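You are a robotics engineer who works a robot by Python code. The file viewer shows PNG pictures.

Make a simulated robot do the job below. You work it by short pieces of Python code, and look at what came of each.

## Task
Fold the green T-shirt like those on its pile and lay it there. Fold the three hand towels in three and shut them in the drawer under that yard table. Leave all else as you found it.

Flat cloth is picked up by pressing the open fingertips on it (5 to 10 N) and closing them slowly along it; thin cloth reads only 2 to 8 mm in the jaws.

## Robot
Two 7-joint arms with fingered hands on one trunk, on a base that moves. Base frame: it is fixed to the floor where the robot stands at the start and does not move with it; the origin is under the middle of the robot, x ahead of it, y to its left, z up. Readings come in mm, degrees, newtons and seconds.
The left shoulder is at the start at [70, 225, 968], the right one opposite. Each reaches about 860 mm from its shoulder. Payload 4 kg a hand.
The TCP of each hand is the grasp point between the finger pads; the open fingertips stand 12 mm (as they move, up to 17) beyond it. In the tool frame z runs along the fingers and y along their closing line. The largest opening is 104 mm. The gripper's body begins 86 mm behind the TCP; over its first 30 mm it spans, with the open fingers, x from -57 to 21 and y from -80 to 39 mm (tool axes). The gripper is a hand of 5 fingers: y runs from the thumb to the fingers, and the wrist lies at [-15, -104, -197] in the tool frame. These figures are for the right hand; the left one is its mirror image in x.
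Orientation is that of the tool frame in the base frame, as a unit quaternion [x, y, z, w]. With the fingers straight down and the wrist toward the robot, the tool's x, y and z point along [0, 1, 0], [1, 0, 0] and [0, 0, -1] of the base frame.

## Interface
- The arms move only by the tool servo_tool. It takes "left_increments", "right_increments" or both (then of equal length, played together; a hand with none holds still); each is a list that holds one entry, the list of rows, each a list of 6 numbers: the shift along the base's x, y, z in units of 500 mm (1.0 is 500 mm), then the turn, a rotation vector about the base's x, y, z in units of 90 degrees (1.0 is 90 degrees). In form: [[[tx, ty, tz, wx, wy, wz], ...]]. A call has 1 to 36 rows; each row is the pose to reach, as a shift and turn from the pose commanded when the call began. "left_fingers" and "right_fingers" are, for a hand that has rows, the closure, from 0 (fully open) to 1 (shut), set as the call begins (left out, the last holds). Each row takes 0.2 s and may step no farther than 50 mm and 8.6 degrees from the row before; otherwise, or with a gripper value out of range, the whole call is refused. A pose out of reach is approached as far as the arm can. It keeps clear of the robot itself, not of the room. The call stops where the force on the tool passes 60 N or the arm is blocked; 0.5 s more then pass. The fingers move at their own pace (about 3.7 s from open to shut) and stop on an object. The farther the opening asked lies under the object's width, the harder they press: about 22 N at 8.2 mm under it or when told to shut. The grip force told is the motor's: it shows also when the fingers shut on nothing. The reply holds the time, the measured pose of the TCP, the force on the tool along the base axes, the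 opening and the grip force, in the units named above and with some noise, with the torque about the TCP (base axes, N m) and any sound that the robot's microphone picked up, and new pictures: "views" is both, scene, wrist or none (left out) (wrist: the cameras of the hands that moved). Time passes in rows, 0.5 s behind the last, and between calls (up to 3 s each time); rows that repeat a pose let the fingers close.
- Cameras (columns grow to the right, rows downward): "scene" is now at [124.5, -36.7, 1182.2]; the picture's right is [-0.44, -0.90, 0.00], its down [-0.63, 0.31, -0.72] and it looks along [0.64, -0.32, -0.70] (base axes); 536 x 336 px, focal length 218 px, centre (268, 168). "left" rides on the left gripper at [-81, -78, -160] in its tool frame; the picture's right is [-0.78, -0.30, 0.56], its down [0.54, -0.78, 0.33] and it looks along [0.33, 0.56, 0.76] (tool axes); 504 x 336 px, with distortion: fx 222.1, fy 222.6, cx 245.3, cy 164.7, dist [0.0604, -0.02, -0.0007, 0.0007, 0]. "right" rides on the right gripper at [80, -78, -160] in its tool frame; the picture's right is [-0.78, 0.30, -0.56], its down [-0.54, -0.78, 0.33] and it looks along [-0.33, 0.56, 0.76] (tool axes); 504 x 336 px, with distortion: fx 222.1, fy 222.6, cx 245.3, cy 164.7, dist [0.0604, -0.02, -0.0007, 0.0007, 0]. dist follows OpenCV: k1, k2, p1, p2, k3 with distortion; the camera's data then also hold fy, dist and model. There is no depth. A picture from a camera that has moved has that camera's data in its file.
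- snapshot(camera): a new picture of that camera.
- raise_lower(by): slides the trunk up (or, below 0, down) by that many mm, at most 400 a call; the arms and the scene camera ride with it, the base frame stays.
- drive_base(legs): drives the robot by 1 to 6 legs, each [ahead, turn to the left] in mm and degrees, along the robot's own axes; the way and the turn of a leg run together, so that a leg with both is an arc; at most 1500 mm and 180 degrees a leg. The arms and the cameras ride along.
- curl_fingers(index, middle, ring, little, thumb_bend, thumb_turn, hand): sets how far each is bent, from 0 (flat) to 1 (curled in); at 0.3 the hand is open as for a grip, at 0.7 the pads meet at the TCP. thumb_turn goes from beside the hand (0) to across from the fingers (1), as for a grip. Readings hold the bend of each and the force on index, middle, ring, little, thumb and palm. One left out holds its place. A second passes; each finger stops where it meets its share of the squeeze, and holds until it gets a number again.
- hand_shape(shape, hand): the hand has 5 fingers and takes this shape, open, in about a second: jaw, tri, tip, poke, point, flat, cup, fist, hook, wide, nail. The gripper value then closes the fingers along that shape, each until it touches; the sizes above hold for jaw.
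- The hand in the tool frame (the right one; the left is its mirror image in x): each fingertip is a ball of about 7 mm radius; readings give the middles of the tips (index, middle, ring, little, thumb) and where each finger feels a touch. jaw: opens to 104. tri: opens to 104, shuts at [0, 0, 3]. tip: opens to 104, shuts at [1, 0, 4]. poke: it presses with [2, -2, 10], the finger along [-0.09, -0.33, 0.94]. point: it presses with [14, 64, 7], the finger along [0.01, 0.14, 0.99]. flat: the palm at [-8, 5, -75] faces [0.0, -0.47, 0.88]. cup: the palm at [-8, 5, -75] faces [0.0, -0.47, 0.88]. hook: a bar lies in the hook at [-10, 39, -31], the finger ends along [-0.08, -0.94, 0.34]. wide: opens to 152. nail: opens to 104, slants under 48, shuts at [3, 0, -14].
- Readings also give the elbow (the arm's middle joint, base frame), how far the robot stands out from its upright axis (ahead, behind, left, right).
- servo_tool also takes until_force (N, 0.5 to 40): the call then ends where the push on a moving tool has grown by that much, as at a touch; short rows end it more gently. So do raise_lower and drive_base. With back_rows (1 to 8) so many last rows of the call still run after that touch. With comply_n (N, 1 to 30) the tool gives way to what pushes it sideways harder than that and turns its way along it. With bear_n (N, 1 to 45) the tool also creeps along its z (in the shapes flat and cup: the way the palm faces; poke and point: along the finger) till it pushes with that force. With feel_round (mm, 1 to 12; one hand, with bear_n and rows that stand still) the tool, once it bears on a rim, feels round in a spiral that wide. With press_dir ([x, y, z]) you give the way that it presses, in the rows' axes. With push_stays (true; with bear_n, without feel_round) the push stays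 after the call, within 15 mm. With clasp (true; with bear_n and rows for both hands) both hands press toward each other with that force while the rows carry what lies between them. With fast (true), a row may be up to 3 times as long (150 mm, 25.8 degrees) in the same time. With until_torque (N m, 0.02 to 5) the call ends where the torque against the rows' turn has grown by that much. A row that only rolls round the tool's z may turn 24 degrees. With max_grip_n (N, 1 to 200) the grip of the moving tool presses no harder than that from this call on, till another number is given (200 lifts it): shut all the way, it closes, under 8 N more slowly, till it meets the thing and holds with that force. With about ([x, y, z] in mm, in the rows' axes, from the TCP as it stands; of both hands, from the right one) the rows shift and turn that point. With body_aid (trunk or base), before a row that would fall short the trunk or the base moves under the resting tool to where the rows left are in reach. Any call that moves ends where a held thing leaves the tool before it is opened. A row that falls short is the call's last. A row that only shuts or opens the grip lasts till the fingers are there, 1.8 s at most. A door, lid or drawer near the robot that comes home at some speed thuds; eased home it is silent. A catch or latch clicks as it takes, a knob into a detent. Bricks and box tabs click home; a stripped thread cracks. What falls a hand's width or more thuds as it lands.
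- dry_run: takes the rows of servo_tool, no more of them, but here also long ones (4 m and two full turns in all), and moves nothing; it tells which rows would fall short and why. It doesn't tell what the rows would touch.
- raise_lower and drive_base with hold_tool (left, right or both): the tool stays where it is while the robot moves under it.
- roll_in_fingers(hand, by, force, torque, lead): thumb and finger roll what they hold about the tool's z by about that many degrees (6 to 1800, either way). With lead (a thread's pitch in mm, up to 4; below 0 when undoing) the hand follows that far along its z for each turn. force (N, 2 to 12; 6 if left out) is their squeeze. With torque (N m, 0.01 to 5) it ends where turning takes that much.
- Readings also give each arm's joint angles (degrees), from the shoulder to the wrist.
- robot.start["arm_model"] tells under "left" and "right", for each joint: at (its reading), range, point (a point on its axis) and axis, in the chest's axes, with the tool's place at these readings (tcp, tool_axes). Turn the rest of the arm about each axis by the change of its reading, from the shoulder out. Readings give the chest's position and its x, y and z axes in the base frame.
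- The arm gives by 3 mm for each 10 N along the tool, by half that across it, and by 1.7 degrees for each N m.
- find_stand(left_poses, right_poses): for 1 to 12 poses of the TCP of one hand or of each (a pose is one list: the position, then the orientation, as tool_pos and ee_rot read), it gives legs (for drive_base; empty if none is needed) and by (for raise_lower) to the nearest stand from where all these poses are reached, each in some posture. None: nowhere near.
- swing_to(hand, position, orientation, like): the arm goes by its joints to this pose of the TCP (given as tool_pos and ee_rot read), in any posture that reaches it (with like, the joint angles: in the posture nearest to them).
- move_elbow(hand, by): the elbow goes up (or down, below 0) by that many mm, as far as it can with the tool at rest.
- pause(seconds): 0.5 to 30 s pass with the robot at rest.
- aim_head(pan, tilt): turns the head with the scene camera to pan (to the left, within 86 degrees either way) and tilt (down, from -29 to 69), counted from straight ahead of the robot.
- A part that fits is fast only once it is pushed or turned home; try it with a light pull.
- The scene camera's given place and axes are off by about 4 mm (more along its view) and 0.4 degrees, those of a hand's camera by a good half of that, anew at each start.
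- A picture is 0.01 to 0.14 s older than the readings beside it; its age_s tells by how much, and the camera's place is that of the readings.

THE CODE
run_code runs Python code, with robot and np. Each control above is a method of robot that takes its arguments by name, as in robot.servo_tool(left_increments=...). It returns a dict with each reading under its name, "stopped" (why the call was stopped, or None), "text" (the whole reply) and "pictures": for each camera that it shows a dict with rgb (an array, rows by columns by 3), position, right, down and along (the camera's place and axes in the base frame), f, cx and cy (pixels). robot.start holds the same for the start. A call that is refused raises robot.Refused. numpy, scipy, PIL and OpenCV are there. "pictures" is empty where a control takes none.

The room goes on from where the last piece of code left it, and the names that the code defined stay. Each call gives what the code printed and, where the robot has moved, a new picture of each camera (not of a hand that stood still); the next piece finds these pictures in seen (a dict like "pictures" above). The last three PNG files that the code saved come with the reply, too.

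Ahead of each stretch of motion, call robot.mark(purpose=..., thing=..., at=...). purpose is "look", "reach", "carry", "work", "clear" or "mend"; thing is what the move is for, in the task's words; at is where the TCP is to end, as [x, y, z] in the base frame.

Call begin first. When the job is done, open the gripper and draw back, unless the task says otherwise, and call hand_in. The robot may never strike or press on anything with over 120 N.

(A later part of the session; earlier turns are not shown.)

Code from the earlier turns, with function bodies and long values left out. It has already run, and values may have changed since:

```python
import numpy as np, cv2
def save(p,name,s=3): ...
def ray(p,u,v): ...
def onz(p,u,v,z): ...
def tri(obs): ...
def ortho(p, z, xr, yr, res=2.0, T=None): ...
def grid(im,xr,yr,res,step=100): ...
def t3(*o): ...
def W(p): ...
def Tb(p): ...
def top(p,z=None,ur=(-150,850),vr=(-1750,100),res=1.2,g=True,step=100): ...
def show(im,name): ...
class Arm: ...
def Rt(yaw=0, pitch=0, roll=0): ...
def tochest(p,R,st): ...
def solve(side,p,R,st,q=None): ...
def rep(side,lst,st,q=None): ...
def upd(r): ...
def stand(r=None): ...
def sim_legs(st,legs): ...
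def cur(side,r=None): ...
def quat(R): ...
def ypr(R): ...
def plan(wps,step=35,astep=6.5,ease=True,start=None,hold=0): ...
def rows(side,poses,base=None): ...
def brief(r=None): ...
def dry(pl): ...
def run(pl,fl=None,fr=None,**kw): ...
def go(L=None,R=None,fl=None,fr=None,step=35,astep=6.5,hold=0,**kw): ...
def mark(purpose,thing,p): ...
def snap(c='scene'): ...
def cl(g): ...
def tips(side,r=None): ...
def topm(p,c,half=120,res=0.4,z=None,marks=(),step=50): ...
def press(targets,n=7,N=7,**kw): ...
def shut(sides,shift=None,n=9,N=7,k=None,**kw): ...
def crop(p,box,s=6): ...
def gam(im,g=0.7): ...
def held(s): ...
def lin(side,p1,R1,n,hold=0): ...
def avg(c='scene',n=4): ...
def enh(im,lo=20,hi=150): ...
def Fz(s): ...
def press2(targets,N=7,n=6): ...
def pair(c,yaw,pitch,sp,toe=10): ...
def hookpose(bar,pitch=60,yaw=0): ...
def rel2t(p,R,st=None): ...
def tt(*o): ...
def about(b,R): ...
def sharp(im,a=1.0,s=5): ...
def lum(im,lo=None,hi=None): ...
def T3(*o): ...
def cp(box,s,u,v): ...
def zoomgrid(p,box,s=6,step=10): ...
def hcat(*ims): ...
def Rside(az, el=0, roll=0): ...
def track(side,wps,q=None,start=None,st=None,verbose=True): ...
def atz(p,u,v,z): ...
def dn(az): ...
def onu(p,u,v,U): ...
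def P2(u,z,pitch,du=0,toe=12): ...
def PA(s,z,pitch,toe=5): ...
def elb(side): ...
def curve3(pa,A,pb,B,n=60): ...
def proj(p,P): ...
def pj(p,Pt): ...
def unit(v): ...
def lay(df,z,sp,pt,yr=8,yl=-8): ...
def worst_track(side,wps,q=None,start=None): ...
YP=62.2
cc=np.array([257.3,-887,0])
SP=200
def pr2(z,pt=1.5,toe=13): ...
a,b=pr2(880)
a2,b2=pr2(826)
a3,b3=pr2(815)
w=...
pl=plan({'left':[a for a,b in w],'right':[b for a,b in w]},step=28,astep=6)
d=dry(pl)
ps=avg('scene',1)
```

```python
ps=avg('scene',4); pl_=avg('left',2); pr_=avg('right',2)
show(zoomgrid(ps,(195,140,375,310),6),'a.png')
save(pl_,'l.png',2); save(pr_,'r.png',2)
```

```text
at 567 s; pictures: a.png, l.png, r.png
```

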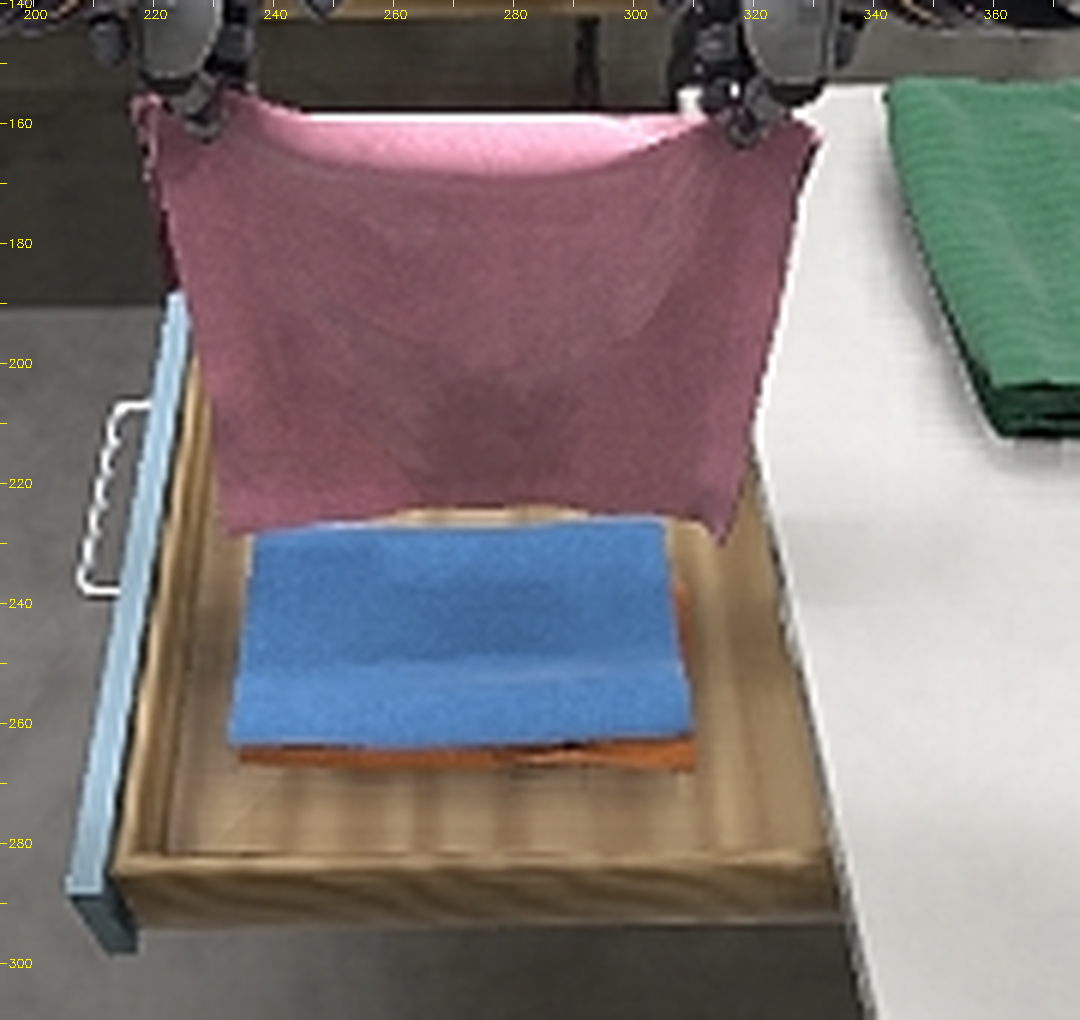

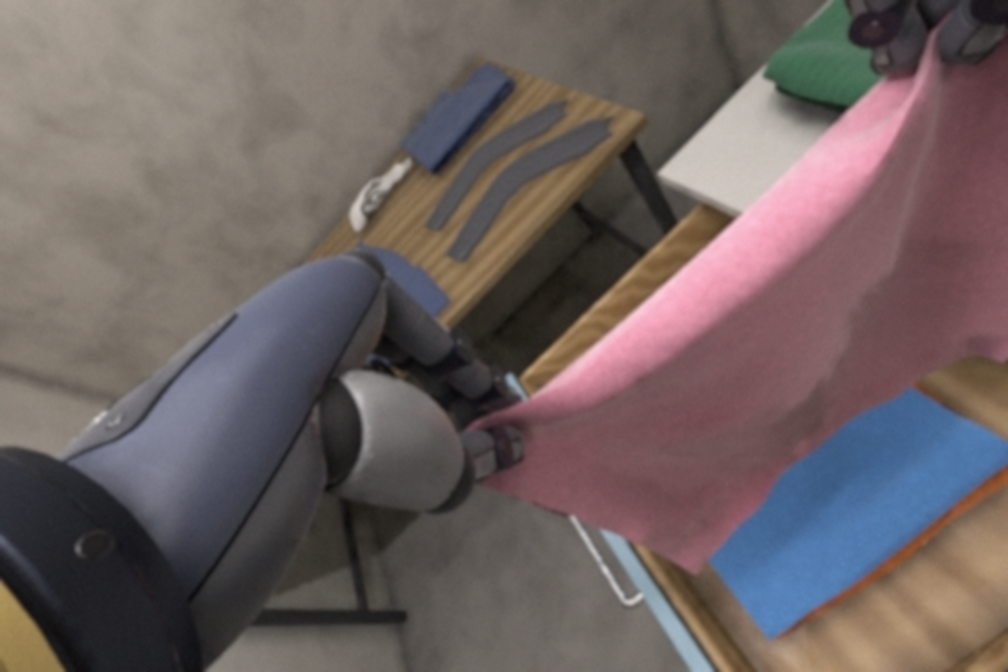

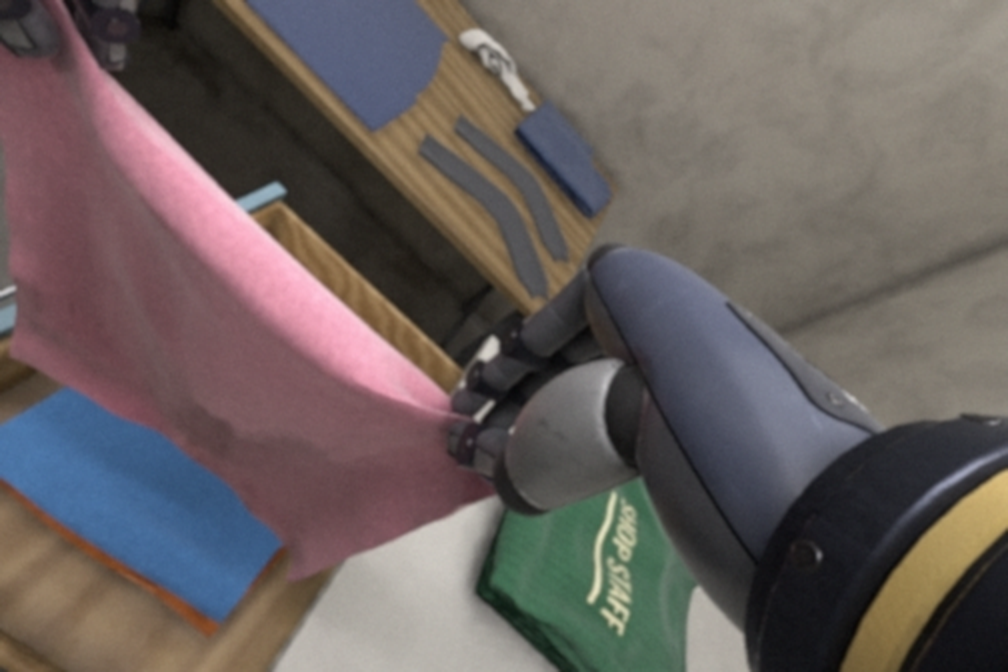

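```python
print(T3((ps,232,229),(pl_,348.5,287),(pr_,4.5,178.5)))
print(T3((ps,314.8,230.7),(pr_,143.5,291)))
print(T3((ps,280,224),(pl_,415,218),(pr_,80,216)))
for u,v,z in [(232.5,263,705),(309.7,262.5,708),(237,227,717),(305,226.3,719),(330,270,801),(323,230,801)]: print(Tb(onz(ps,u,v,z)).round())
```

```text
(array([-310.6, -432.9,  871.1]), [[-0.4, 0.1], [0.8, -1.0], [-0.5, -0.5]])
(array([ -50. , -443.6,  873.9]), [[-0.3, -0.0], [0.4, 0.3]])
(array([-175.7, -438.3,  935.1]), [[-5.2, -4.9], [2.0, 5.3], [6.4, 13.8]])
[-323. -473.  705.]
[ -48. -476.  708.]
[-317. -337.  717.]
[ -47. -339.  719.]
[  -7. -536.  801.]
[  -2. -401.  801.]
at 567 s; pictures: none, as the robot has not moved
```

```python
SP=199
mark('carry','pink hand towel',(-187,-499,873))
w=[pair((-186,-332,1072),90,8,SP,14),pair((-187,-324,1015),90,8,SP,14),pair((-187,-362,994),90,8,SP,14),pair((-187,-430,936),90,6,SP,14),pair((-187,-499,873),90,4,SP,14)]
pl=plan({'left':[a for a,b in w],'right':[b for a,b in w]},step=20)
d=dry(pl); print(d['text'][:40])
assert 'every row' in d['text']
run(pl); brief()
ps=avg('scene',3); pl_=avg('left',2); pr_=avg('right',2)
show(zoomgrid(ps,(195,190,375,310),6),'a.png')
save(pl_,'l.png',2); save(pr_,'r.png',2)
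```

```text
22 rows: every row is in reach
left fingertips at the last pose, as now bent (base frame): [[236.0, -373.0, 868.0], [220.0, -365.0, 869.0], [203.0, -363.0, 873.0], [190.0, -355.0, 885.0], [222.0, -385.0, 869.0]]
right fingertips at the last pose, as now bent (base frame): [[416.0, -417.0, 870.0], [433.0, -417.0, 869.0], [449.0, -416.0, 872.0], [465.0, -415.0, 885.0], [422.0, -432.0, 870.0]]
every row is in reach
left fingertips at
l [-286. -499.  873.] [76.   3.9 -0.1] F [-0.2  2.3  0.6] gap 0.0 grip 22.3 ff [0.0, 0.0, 0.0, 0.0, 0.1, 0.1] q [  68   40 -113  124   10  -70   96]
r [ -88. -499.  873.] [103.8   4.1   0.3] F [-1.3  1.4 -0.3] gap 0.0 grip 21.4 ff [0.1, 0.1, 0.0, 0.0, 0.1, 0.0] q [  78   40 -125  125    8  -65  103]
t 571.5 stand [-203.5 -915.7   89.5 1280.9] []
at 572 s; pictures: scene, right, left, a.png, l.png, r.png
```

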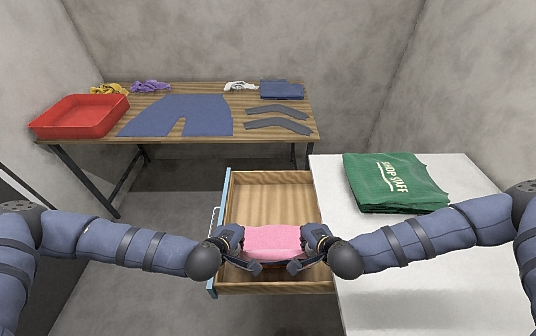

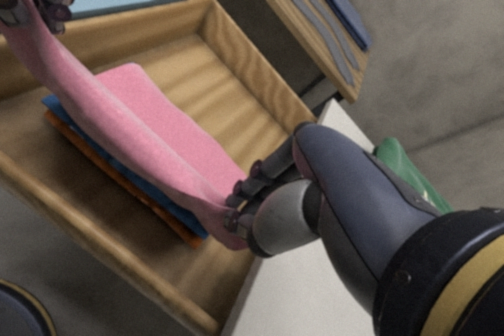

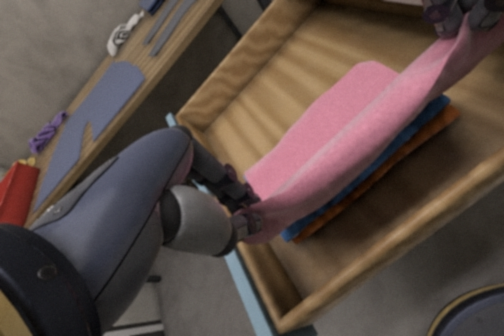

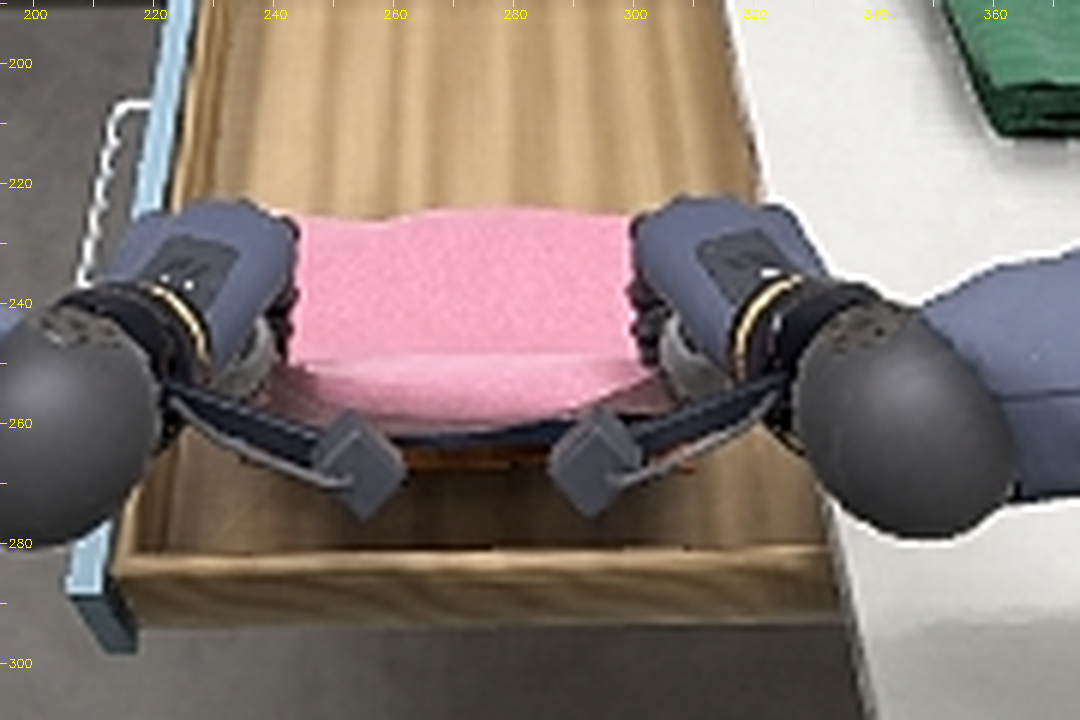

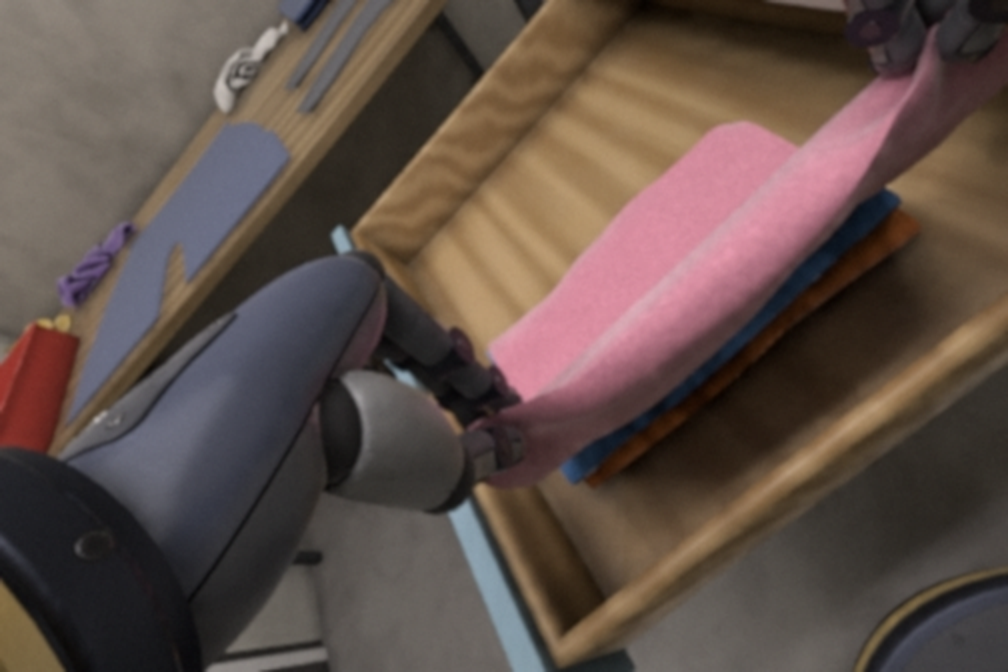

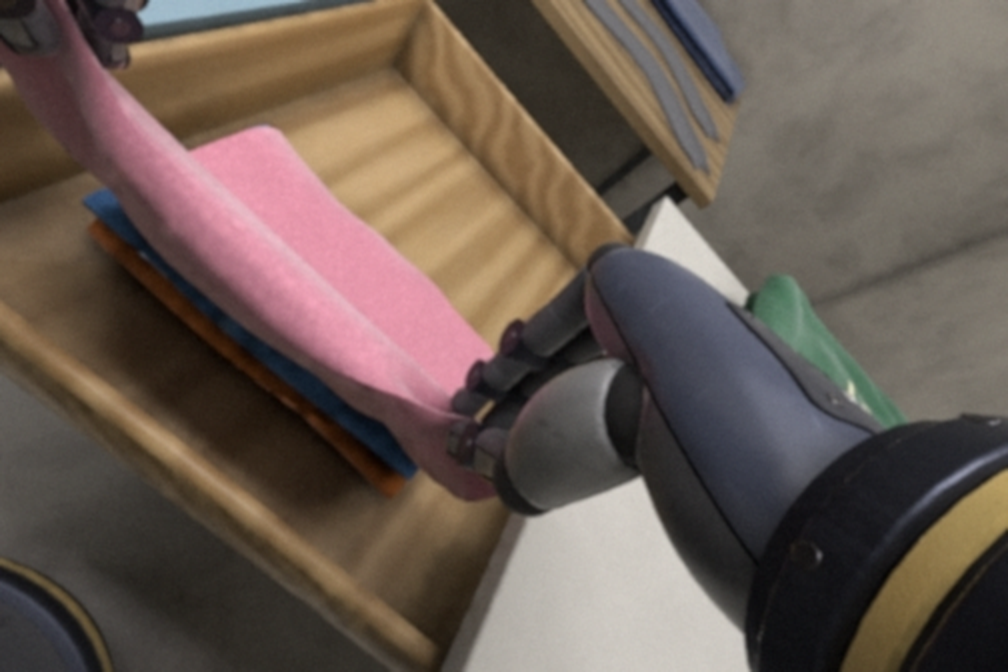

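```python
pl_=avg('left',5); pr_=avg('right',5)
print('left corner',T3((pl_,244.5,172),(pr_,136,63)))
for u,v in [(248,225),(258,226),(278,224),(297,225)]: print(Tb(onz(ps,u,v,722)).round())
for u,v in [(275,150),(300,116),(330,90),(357,64),(374,61),(398,73)]: print('L',Tb(onz(pl_,u,v,722)).round())
show(hcat(top(pl_,722,(-360,0),(-500,-280),0.5,step=50),top(pr_,722,(-360,0),(-500,-280),0.5,step=50)),'t.png')
```

```text
left corner (array([-308.4, -348.1,  737.9]), [[0.3, 0.3], [0.3, -0.4]])
[-274. -332.  722.]
[-234. -337.  722.]
[-154. -329.  722.]
[ -79. -334.  722.]
L [-244. -347.  722.]
L [-172. -332.  722.]
L [-110. -338.  722.]
L [ -56. -340.  722.]
L [ -43. -360.  722.]
L [ -48. -405.  722.]
at 572 s; pictures: t.png
```

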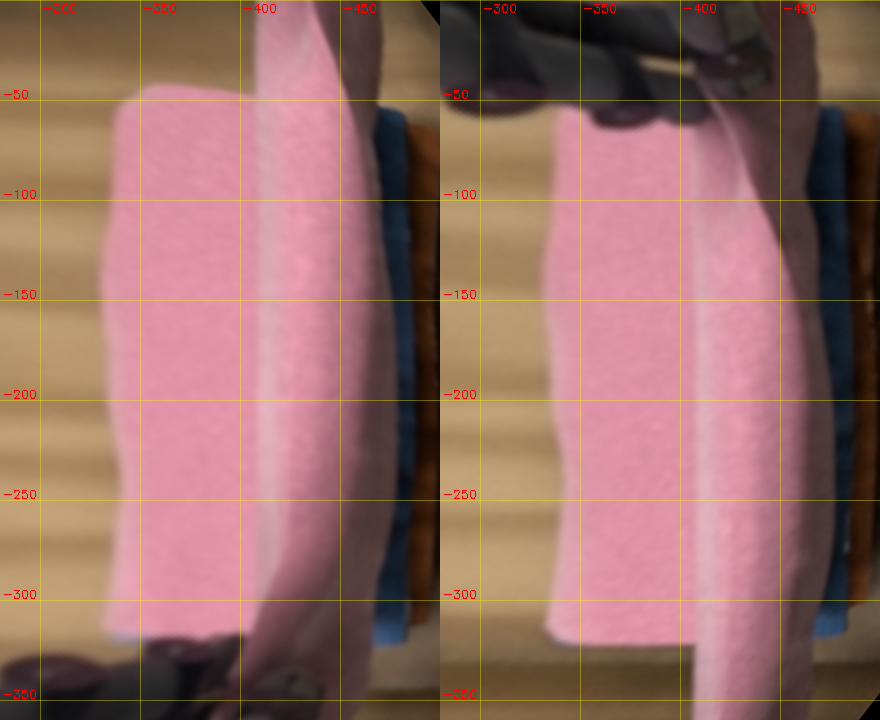

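```python
mark('work','pink hand towel',(-185,-352,757))
w=[pair((-187,-490,851),90,1,SP,14),pair((-186,-473,826),90,-4,SP,14),pair((-185,-433,790),90,-14,SP,15.5),pair((-185,-390,766),90,-23,SP,17),pair((-185,-352,757),90,-27,SP,18)]
pl=plan({'left':[a for a,b in w],'right':[b for a,b in w]},step=16,astep=4)
d=dry(pl); print(d['text'][:40])
assert 'every row' in d['text']
run(pl); brief()
ps=avg('scene',3); pl_=avg('left',2); pr_=avg('right',2)
show(zoomgrid(ps,(215,185,335,290),8),'a.png')
save(pl_,'l.png',2); save(pr_,'r.png',2)
```

```text
14 rows: every row is in reach
left fingertips at the last pose, as now bent (base frame): [[267.0, -233.0, 751.0], [252.0, -223.0, 751.0], [237.0, -218.0, 758.0], [228.0, -203.0, 767.0], [254.0, -241.0, 760.0]]
right fingertips at the last pose, as now bent (base frame): [[450.0, -275.0, 755.0], [467.0, -275.0, 754.0], [483.0, -271.0, 756.0], [498.0, -262.0, 767.0], [456.0, -288.0, 762.0]]
every row is in reach
left fingertips at
l [-284. -352.  757.] [ 72. -27.   0.] F [ 1.  -0.2  3. ] gap 0.0 grip 22.1 ff [0.1, 0.1, 0.0, 0.0, 0.0, 0.0] q [  67   12 -110   52   79  -49   32]
r [ -86. -352.  757.] [ 1.084e+02 -2.700e+01  1.000e-01] F [-0.9  0.9 -0.8] gap 0.0 grip 21.9 ff [0.1, 0.0, 0.0, 0.0, 0.0, 0.0] q [  70   13 -117   53   87  -45   28]
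t 575.2 stand [-203.5 -915.7   89.5 1281.4] []
at 575 s; pictures: scene, right, left, a.png, l.png, r.png
```

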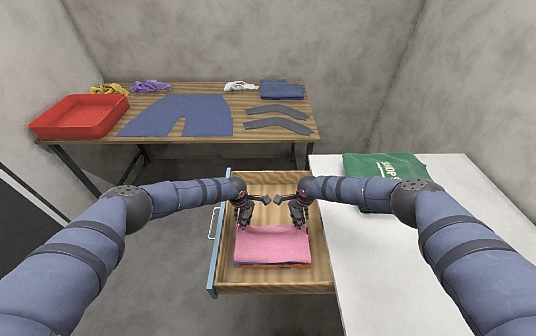

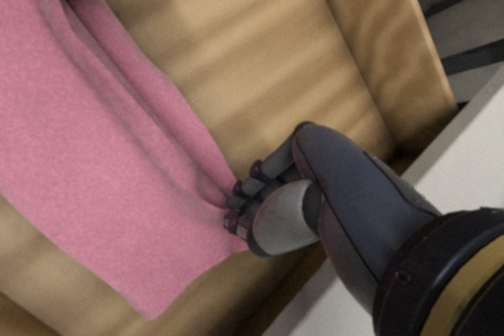

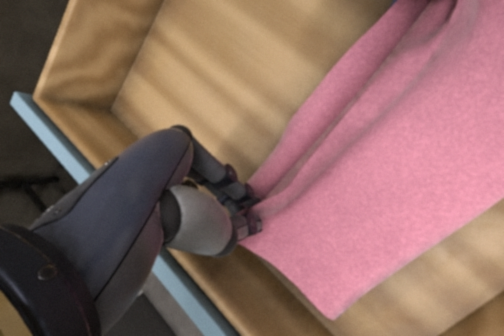

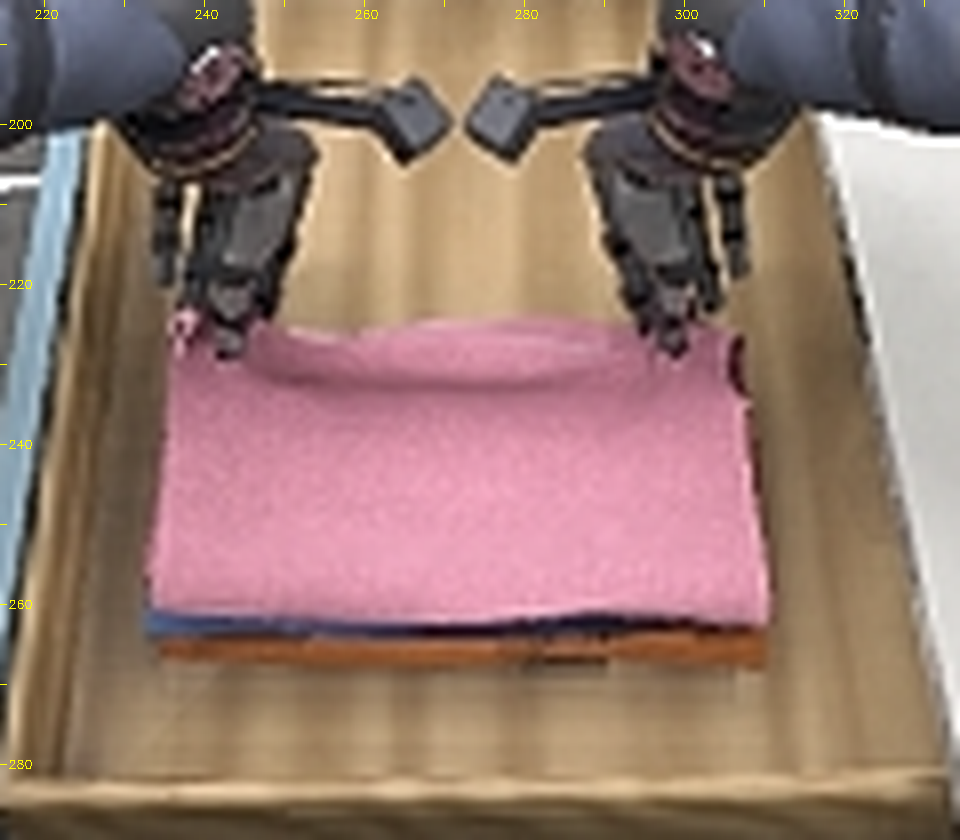

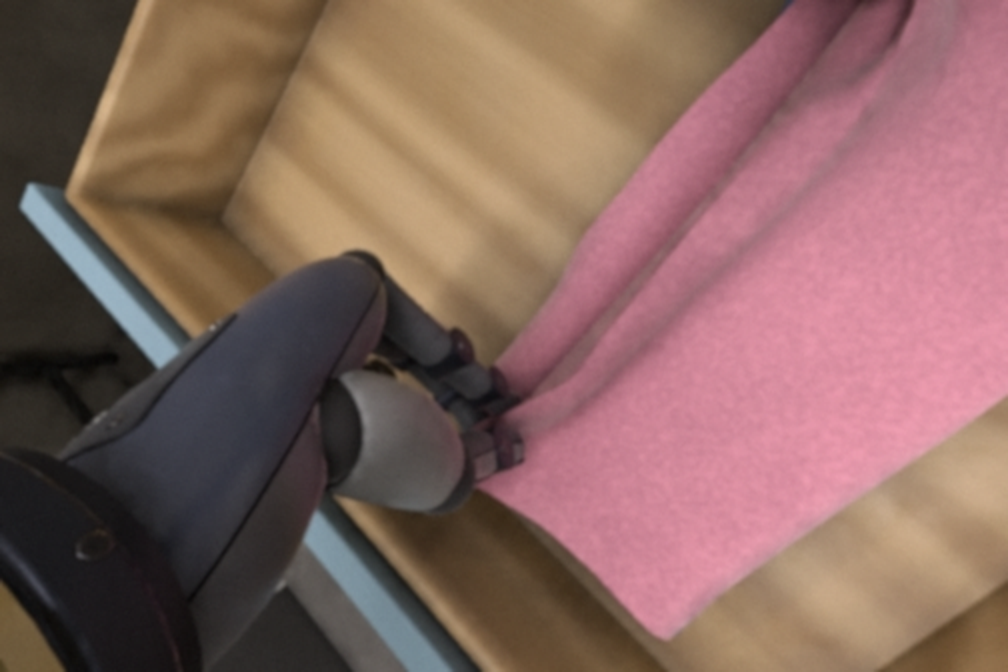

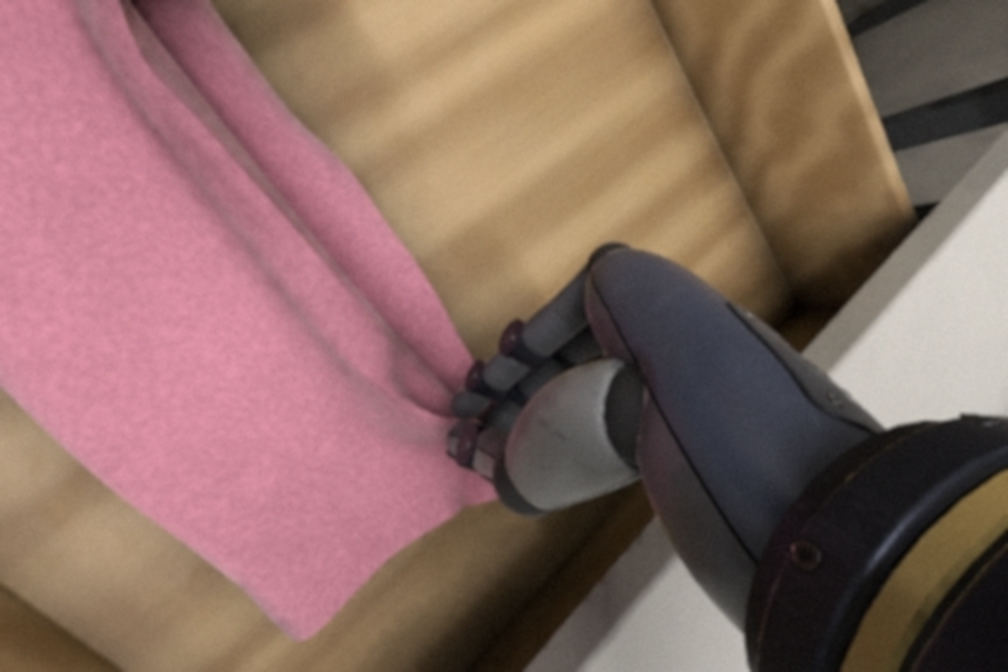

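```python
RL=Rt(69.5,-31); RR=Rt(110.5,-31)
a0=np.array([-285,-343,755.]); b0=np.array([-85,-342,755.])
mark('work','pink hand towel',b0)
go(L=[(a0,RL)],R=[(b0,RR)],step=8,astep=4)
mark('clear','pink hand towel',(-85,-385,890))
n=9
pl={'left':[(a0+np.array([-3,3,15])*(i+1)/n,RL) for i in range(n)],'right':[(b0+np.array([3,3,15])*(i+1)/n,RR) for i in range(n)]}
run(pl,fl=cl(56),fr=cl(56)); brief()
ps=avg('scene',2); pl_=avg('left',2); pr_=avg('right',2)
show(zoomgrid(ps,(215,185,335,290),8),'a.png')
save(pl_,'l.png',2); save(pr_,'r.png',2)
```

```text
l [-289. -339.  770.] [ 69.4 -31.   -0.1] F [-1.8 -0.2  0.7] gap 54.6 grip 0.1 ff [0.0, 0.0, 0.0, 0.1, 0.1, 0.0] q [  67    9 -106   44   85  -54   20]
r [ -82. -339.  770.] [110.4 -31.   -0.2] F [-1.6 -0.1 -0.9] gap 55.8 grip 0.0 ff [0.0, 0.0, 0.0, 0.1, 0.0, 0.0] q [  70   10 -113   44   92  -52   17]
t 578.3 stand [-203.5 -915.7   89.5 1281.4] []
at 578 s; pictures: scene, right, left, a.png, l.png, r.png
```

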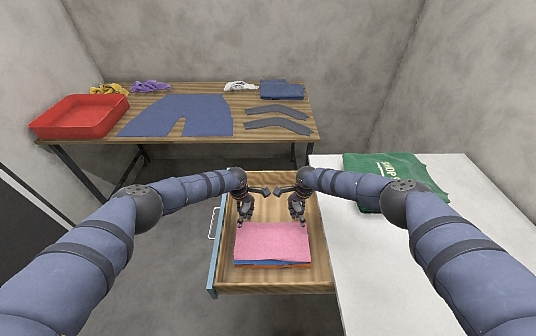

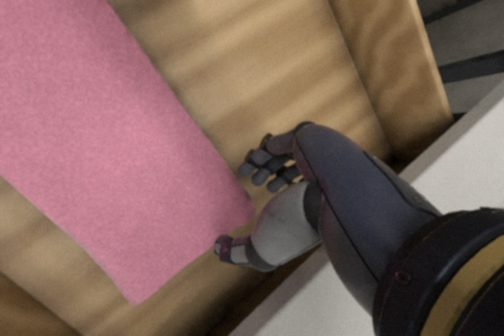

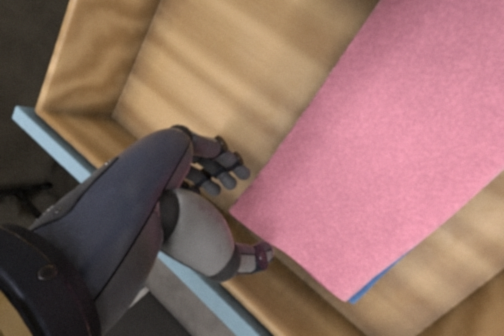

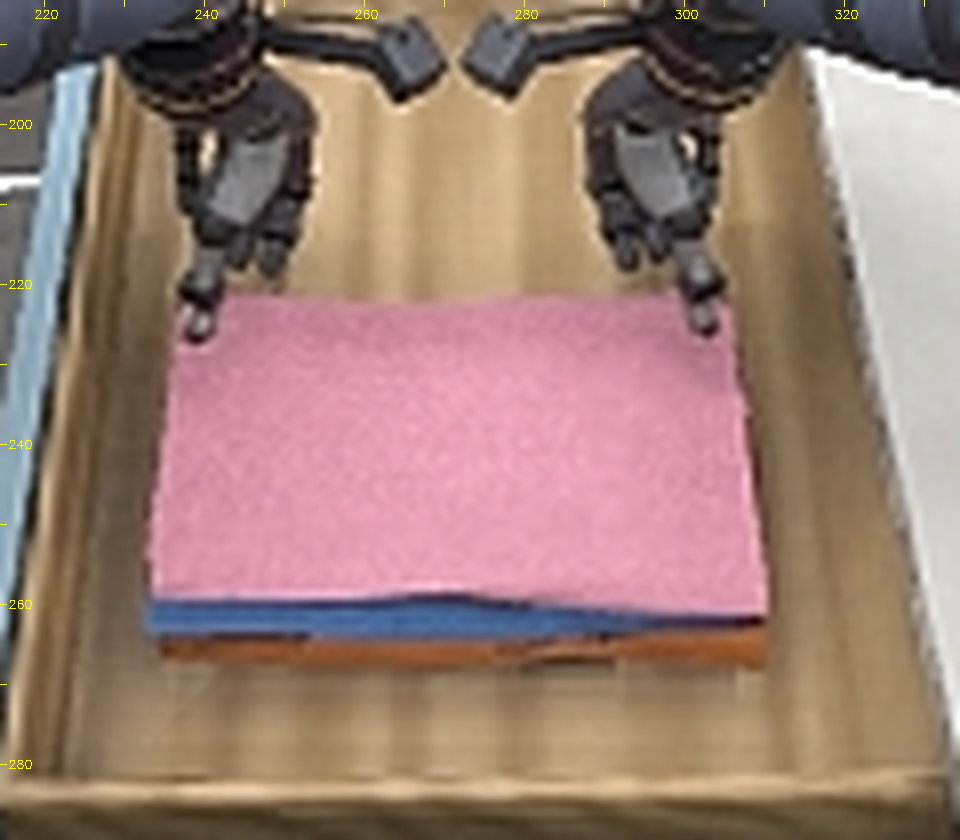

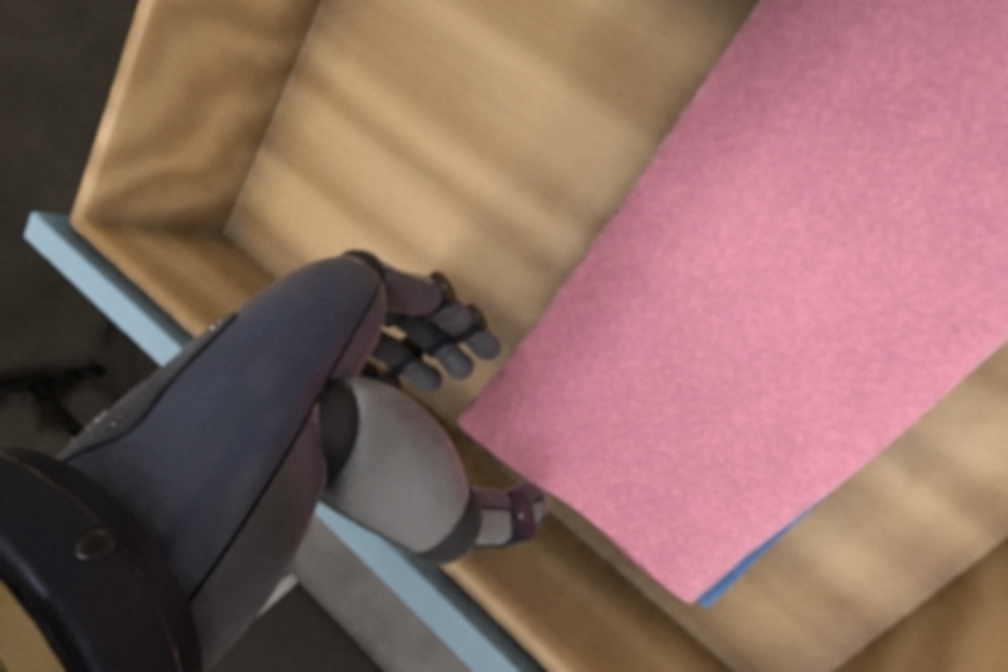

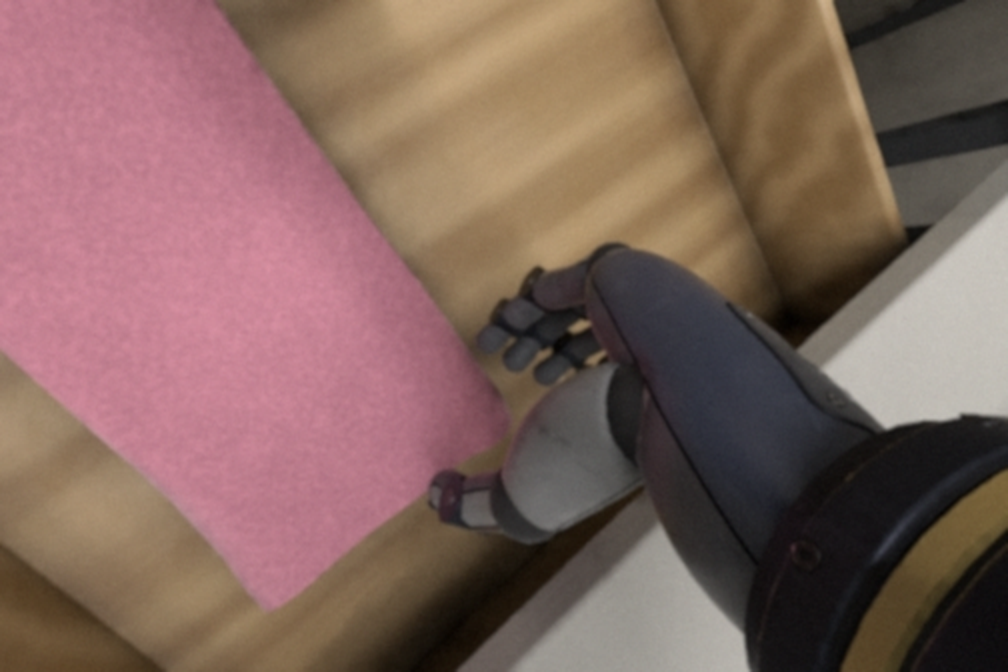

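```python
st=stand()
Rpush=Rt(25,40)
Lh=((-425,-465,880),Rt(35,25))
Rp=rel2t((420,-270,1020-st[3]),Rt(0,4))
wl=[((-291,-339,820),Rt(68,-27)),((-335,-385,895),Rt(58,-5)),Lh]
wr=[((-82,-339,820),Rt(110,-27)),((-70,-385,910),Rt(104,-12)),Rp]
q=track('left',wl)
q=track('left',[((-432,-465,790),Rpush),((-425,-465,722),Rpush)],q=q,start=Lh)
q=track('left',[((-200,-465,722),Rpush)],q=q,start=((-425,-465,722),Rpush))
q=track('left',[((5,-465,722),Rpush)],q=q,start=((-200,-465,722),Rpush))
mark('clear','pink hand towel',Rp[0])
pl=plan({'left':wl,'right':wr},step=32,astep=7)
d=dry(pl); print(d['text'][:40])
assert 'every row' in d['text']
run(pl,fl=cl(56),fr=cl(56)); brief()
ps=avg('scene',4); pl_=avg('left',3); pr_=avg('right',3)
show(zoomgrid(ps,(215,200,335,290),8),'a.png')
save(pl_,'l.png',2); show(zoomgrid(pr_,(0,70,180,275),5),'r.png')
```

```text
l worst 0 q [  71   70 -119  105   39   16   22] elbow [190. 529. -52.]
   l worst 0 q [  39   43 -105   50   29   61   25] elbow [ 227.  435. -202.]
   l worst 0 q [ 33  27 -91  63  27  32  15] elbow [ 234.  359. -254.]
   l worst 0 q [ 31  -3 -85  41  24  24  12] elbow [ 240.  188. -281.]
14 rows: every row is in reach
left fingertips at the last pose, as now bent (base frame): [[133.0, -304.0, 891.0], [126.0, -289.0, 891.0], [119.0, -273.0, 895.0], [110.0, -261.0, 907.0], [71.0, -324.0, 862.0]]
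right fingertips at the last pose, as now bent (base frame): [[579.0, -414.0, 1019.0], [595.0, -417.0, 1019.0], [612.0, -421.0, 1023.0], [627.0, -423.0, 1036.0], [569.0, -484.0, 1015.0]]
every row is in reach
left fingertips at
l [-425. -465.  881.] [35.1 24.7  0.2] F [-1.   1.6  1.6] gap 54.6 grip 0.1 ff [0.1, 0.0, 0.0, 0.1, 0.0, 0.0] q [  60   72 -106  105   24   13   35]
r [  70. -498. 1020.] [89.5  4.1  0.1] F [-0.6  0.7  0. ] gap 55.8 grip 0.1 ff [0.1, 0.0, 0.1, 0.0, 0.0, 0.0] q [ 104   77 -123  141   34  -62   80]
t 581.6 stand [-203.5 -915.7   89.5 1282.6] []
at 582 s; pictures: scene, right, left, a.png, l.png, r.png
```

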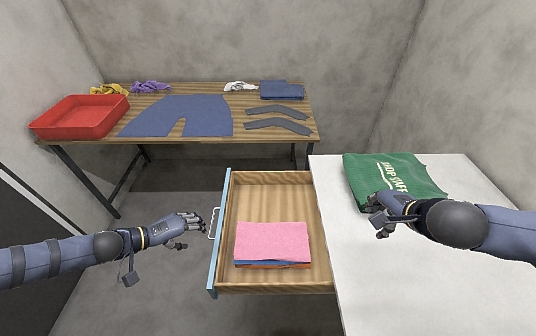

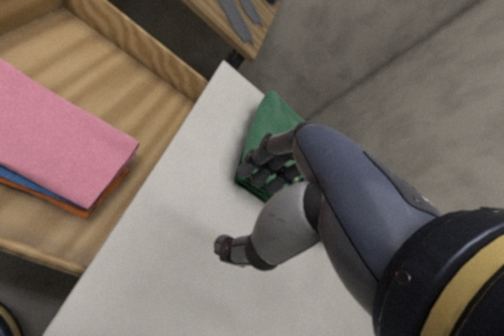

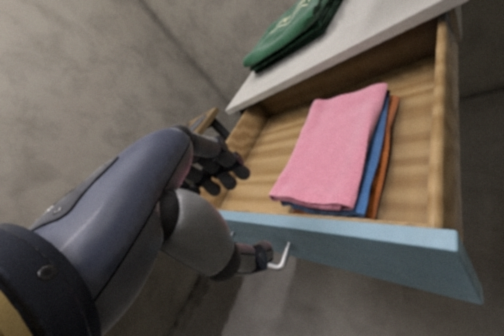

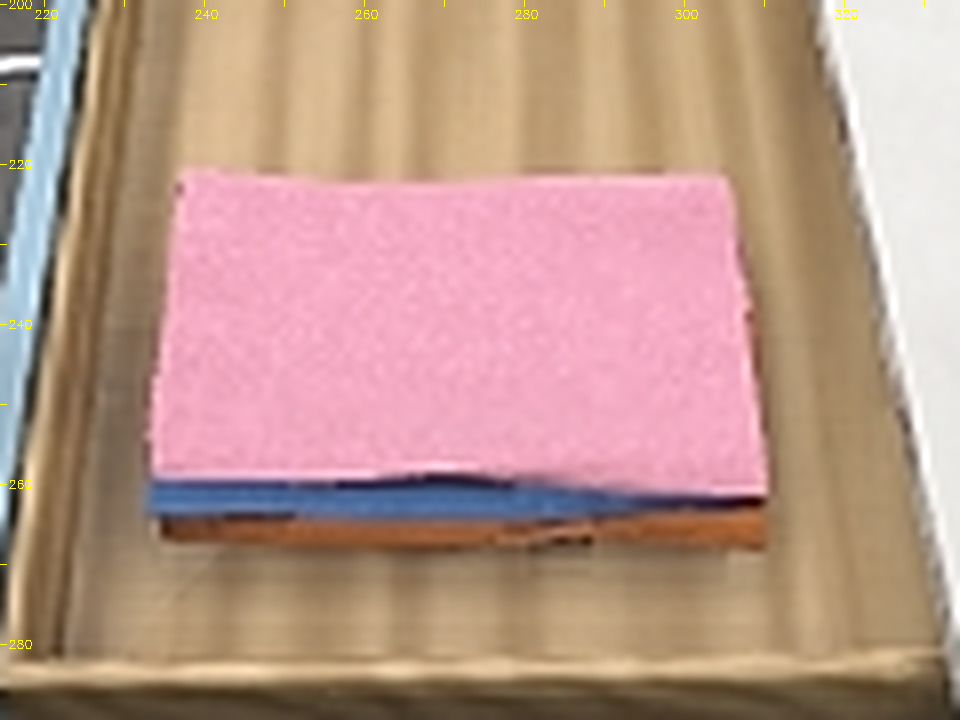

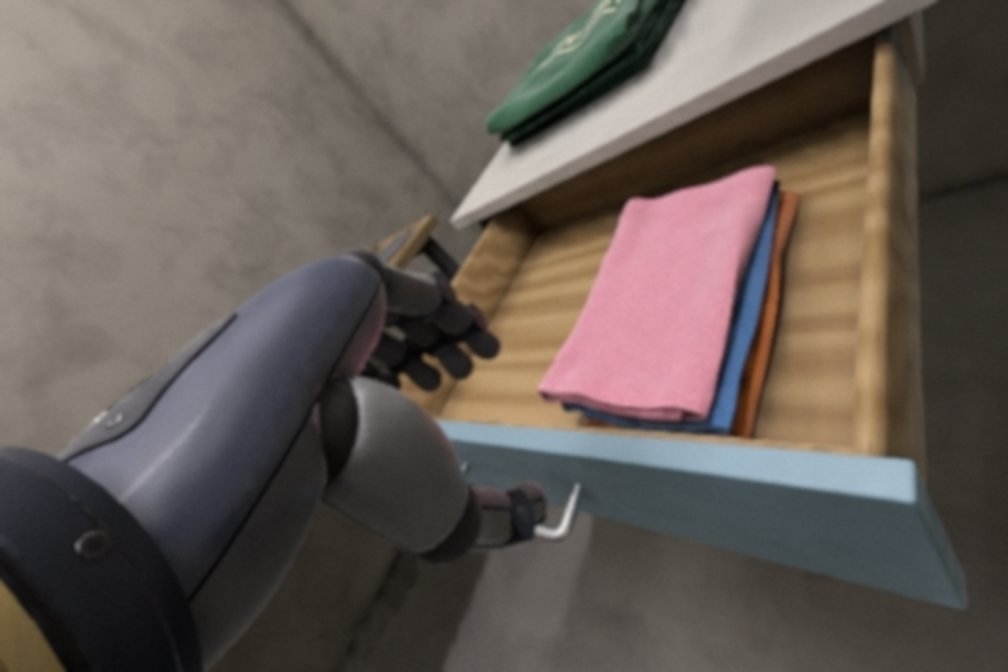

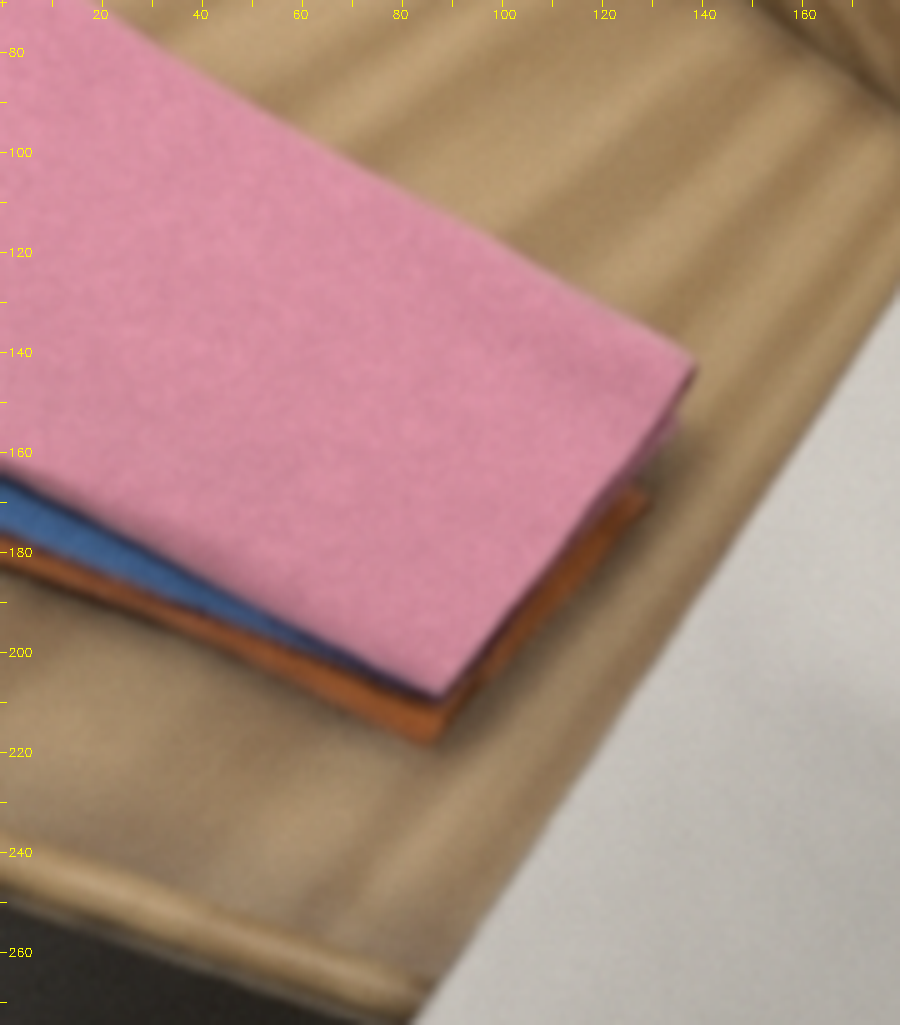

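```python
P1=T3((ps,237.3,220.7),(pl_,269.5,194)); P2=T3((ps,305.3,221.5),(pl_,315,99),(pr_,138.7,142.5)); P3=T3((ps,310.3,261.3),(pl_,387,83.5),(pr_,87,209)); P4=T3((ps,233.5,258.7),(pl_,354,208.5))
for x in (P1,P2,P3,P4): print(x)
print('sides',[round(np.linalg.norm(a[0][:2]-b[0][:2])) for a,b in ((P1,P2),(P2,P3),(P3,P4),(P4,P1))])
print('front top near corner',T3((ps,205.3,286.5),(pl_,458,250)))
print('side wall top near table',T3((pl_,441,17),(pr_,85,270)))
show(zoomgrid(pl_,(250,0,504,240),4),'l.png')
```

```text
(array([-315.2, -322.3,  741. ]), [[0.0, 0.0], [-0.1, 0.0]])
(array([ -47.5, -333.6,  744.2]), [[0.2, 0.5], [-1.3, 0.1], [-0.2, 0.5]])
(array([ -47.9, -476.5,  719.1]), [[-0.3, 0.2], [-0.1, -0.2], [0.7, 0.1]])
(array([-320. , -461.1,  709.4]), [[0.1, 0.6], [-1.5, -0.2]])
sides [268, 143, 273, 139]
front top near corner (array([-388.9, -572.6,  772.2]), [[-0.4, 1.5], [-7.4, -2.5]])
side wall top near table (array([ 2.000e-01, -5.608e+02,  7.726e+02]), [[-1.0, 0.4], [-0.6, 1.0]])
at 582 s; pictures: l.png
```

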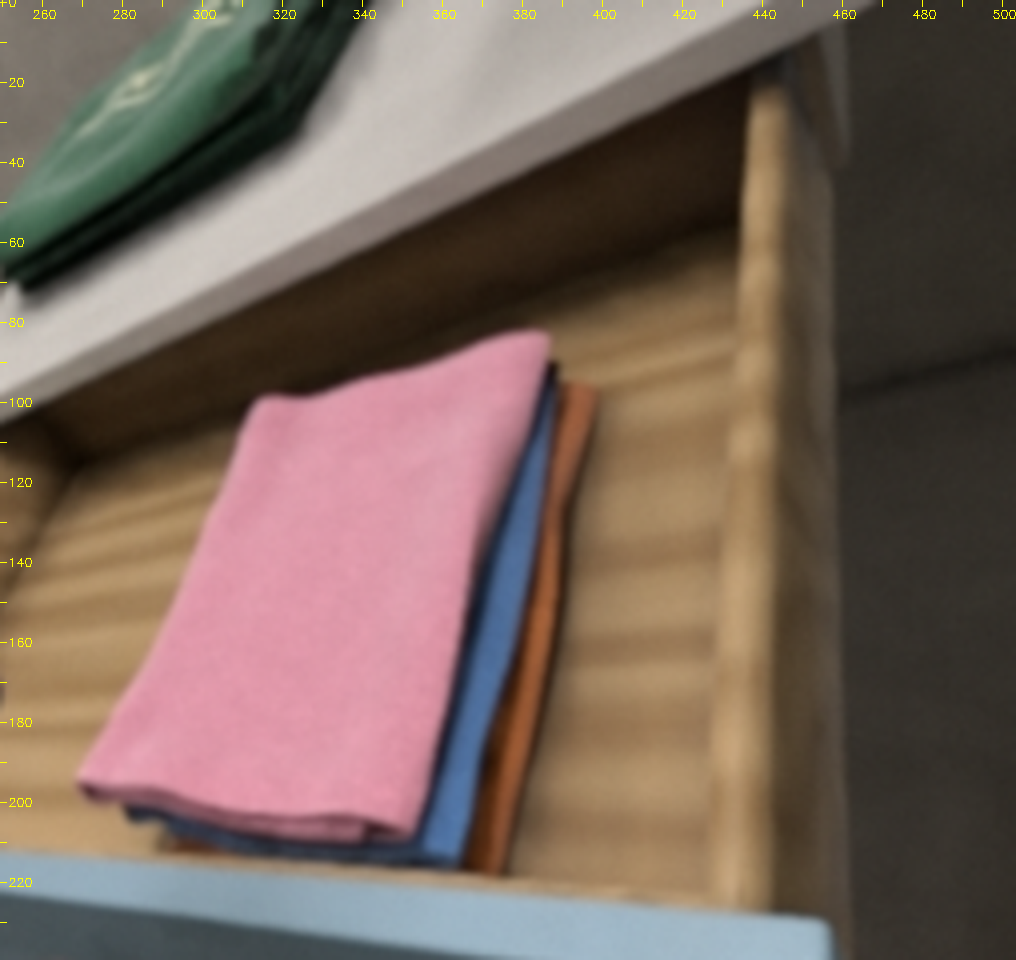

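```python
mark('reach','drawer',(-405,-468,722))
pl=plan({'left':[((-452,-468,805),Rt(28,35)),((-445,-468,738),Rpush),((-412,-468,722),Rpush)]},step=20)
d=dry(pl); print(d['text'][:40]); print(len(pl['left']))
assert 'every row' in d['text']
run(pl,fl=1); brief()
mark('work','drawer',(-4,-468,722))
us=list(np.cumsum([6,8,10,13,16]+[20]*14+[16,12,8,5])-412)
print(us[-1])
pl={'left':[(np.array([u,-468,722.]),Rpush) for u in us]}
d=dry(pl); print(d['text'][:40])
assert 'every row' in d['text']
r=run(pl); brief()
pl_=avg('left',2); save(pl_,'l.png',2)
```

```text
11 rows: every row is in reach
left fingertips at the last pose, as now bent (base frame): [[142.0, -317.0, 741.0], [138.0, -301.0, 741.0], [133.0, -284.0, 745.0], [123.0, -271.0, 755.0], [87.0, -323.0, 696.0]]
every row is in reach
left fingertips at
11
l [-411. -468.  721.] [24.9 40.2  0.2] F [-1.4  2.6  1.3] gap 0.0 grip 2.8 ff [0.0, 0.0, 0.1, 0.1, 0.0, 0.1] q [  37   43 -100   52   26   58   25]
r [  70. -498. 1020.] [89.4  4.  -0. ] F [-0.6  0.8  0.2] gap 55.8 grip 0.1 ff [0.0, 0.0, 0.0, 0.0, 0.0, 0.1] q [ 104   77 -123  141   34  -62   80]
t 584.4 stand [-203.5 -915.7   89.5 1282.6] []
-38
23 rows: every row is in reach
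left fingertips at the last pose, as now bent (base frame): [[481.0, -402.0, 720.0], [477.0, -386.0, 721.0], [474.0, -369.0, 725.0], [464.0, -356.0, 735.0], [473.0, -397.0, 717.0]]
every row is in reach
left fingertips at
l [ -46. -466.  723.] [25.3 39.9  0.1] F [-13.4   3.9   5.6] gap 0.0 grip 3.1 ff [8.9, 5.8, 0.0, 0.0, 0.0, 0.1] q [ 32   7 -88  52  33  23   6]
r [  68. -498. 1021.] [89.4  4.1 -0.1] F [-0.4  0.2  0.4] gap 55.8 grip 0.1 ff [0.0, 0.1, 0.1, 0.0, 0.0, 0.0] q [ 104   78 -123  141   35  -62   80]
t 589.5 stand [-203.5 -915.7   89.5 1280.6] []
at 590 s; pictures: scene, left, l.png
```

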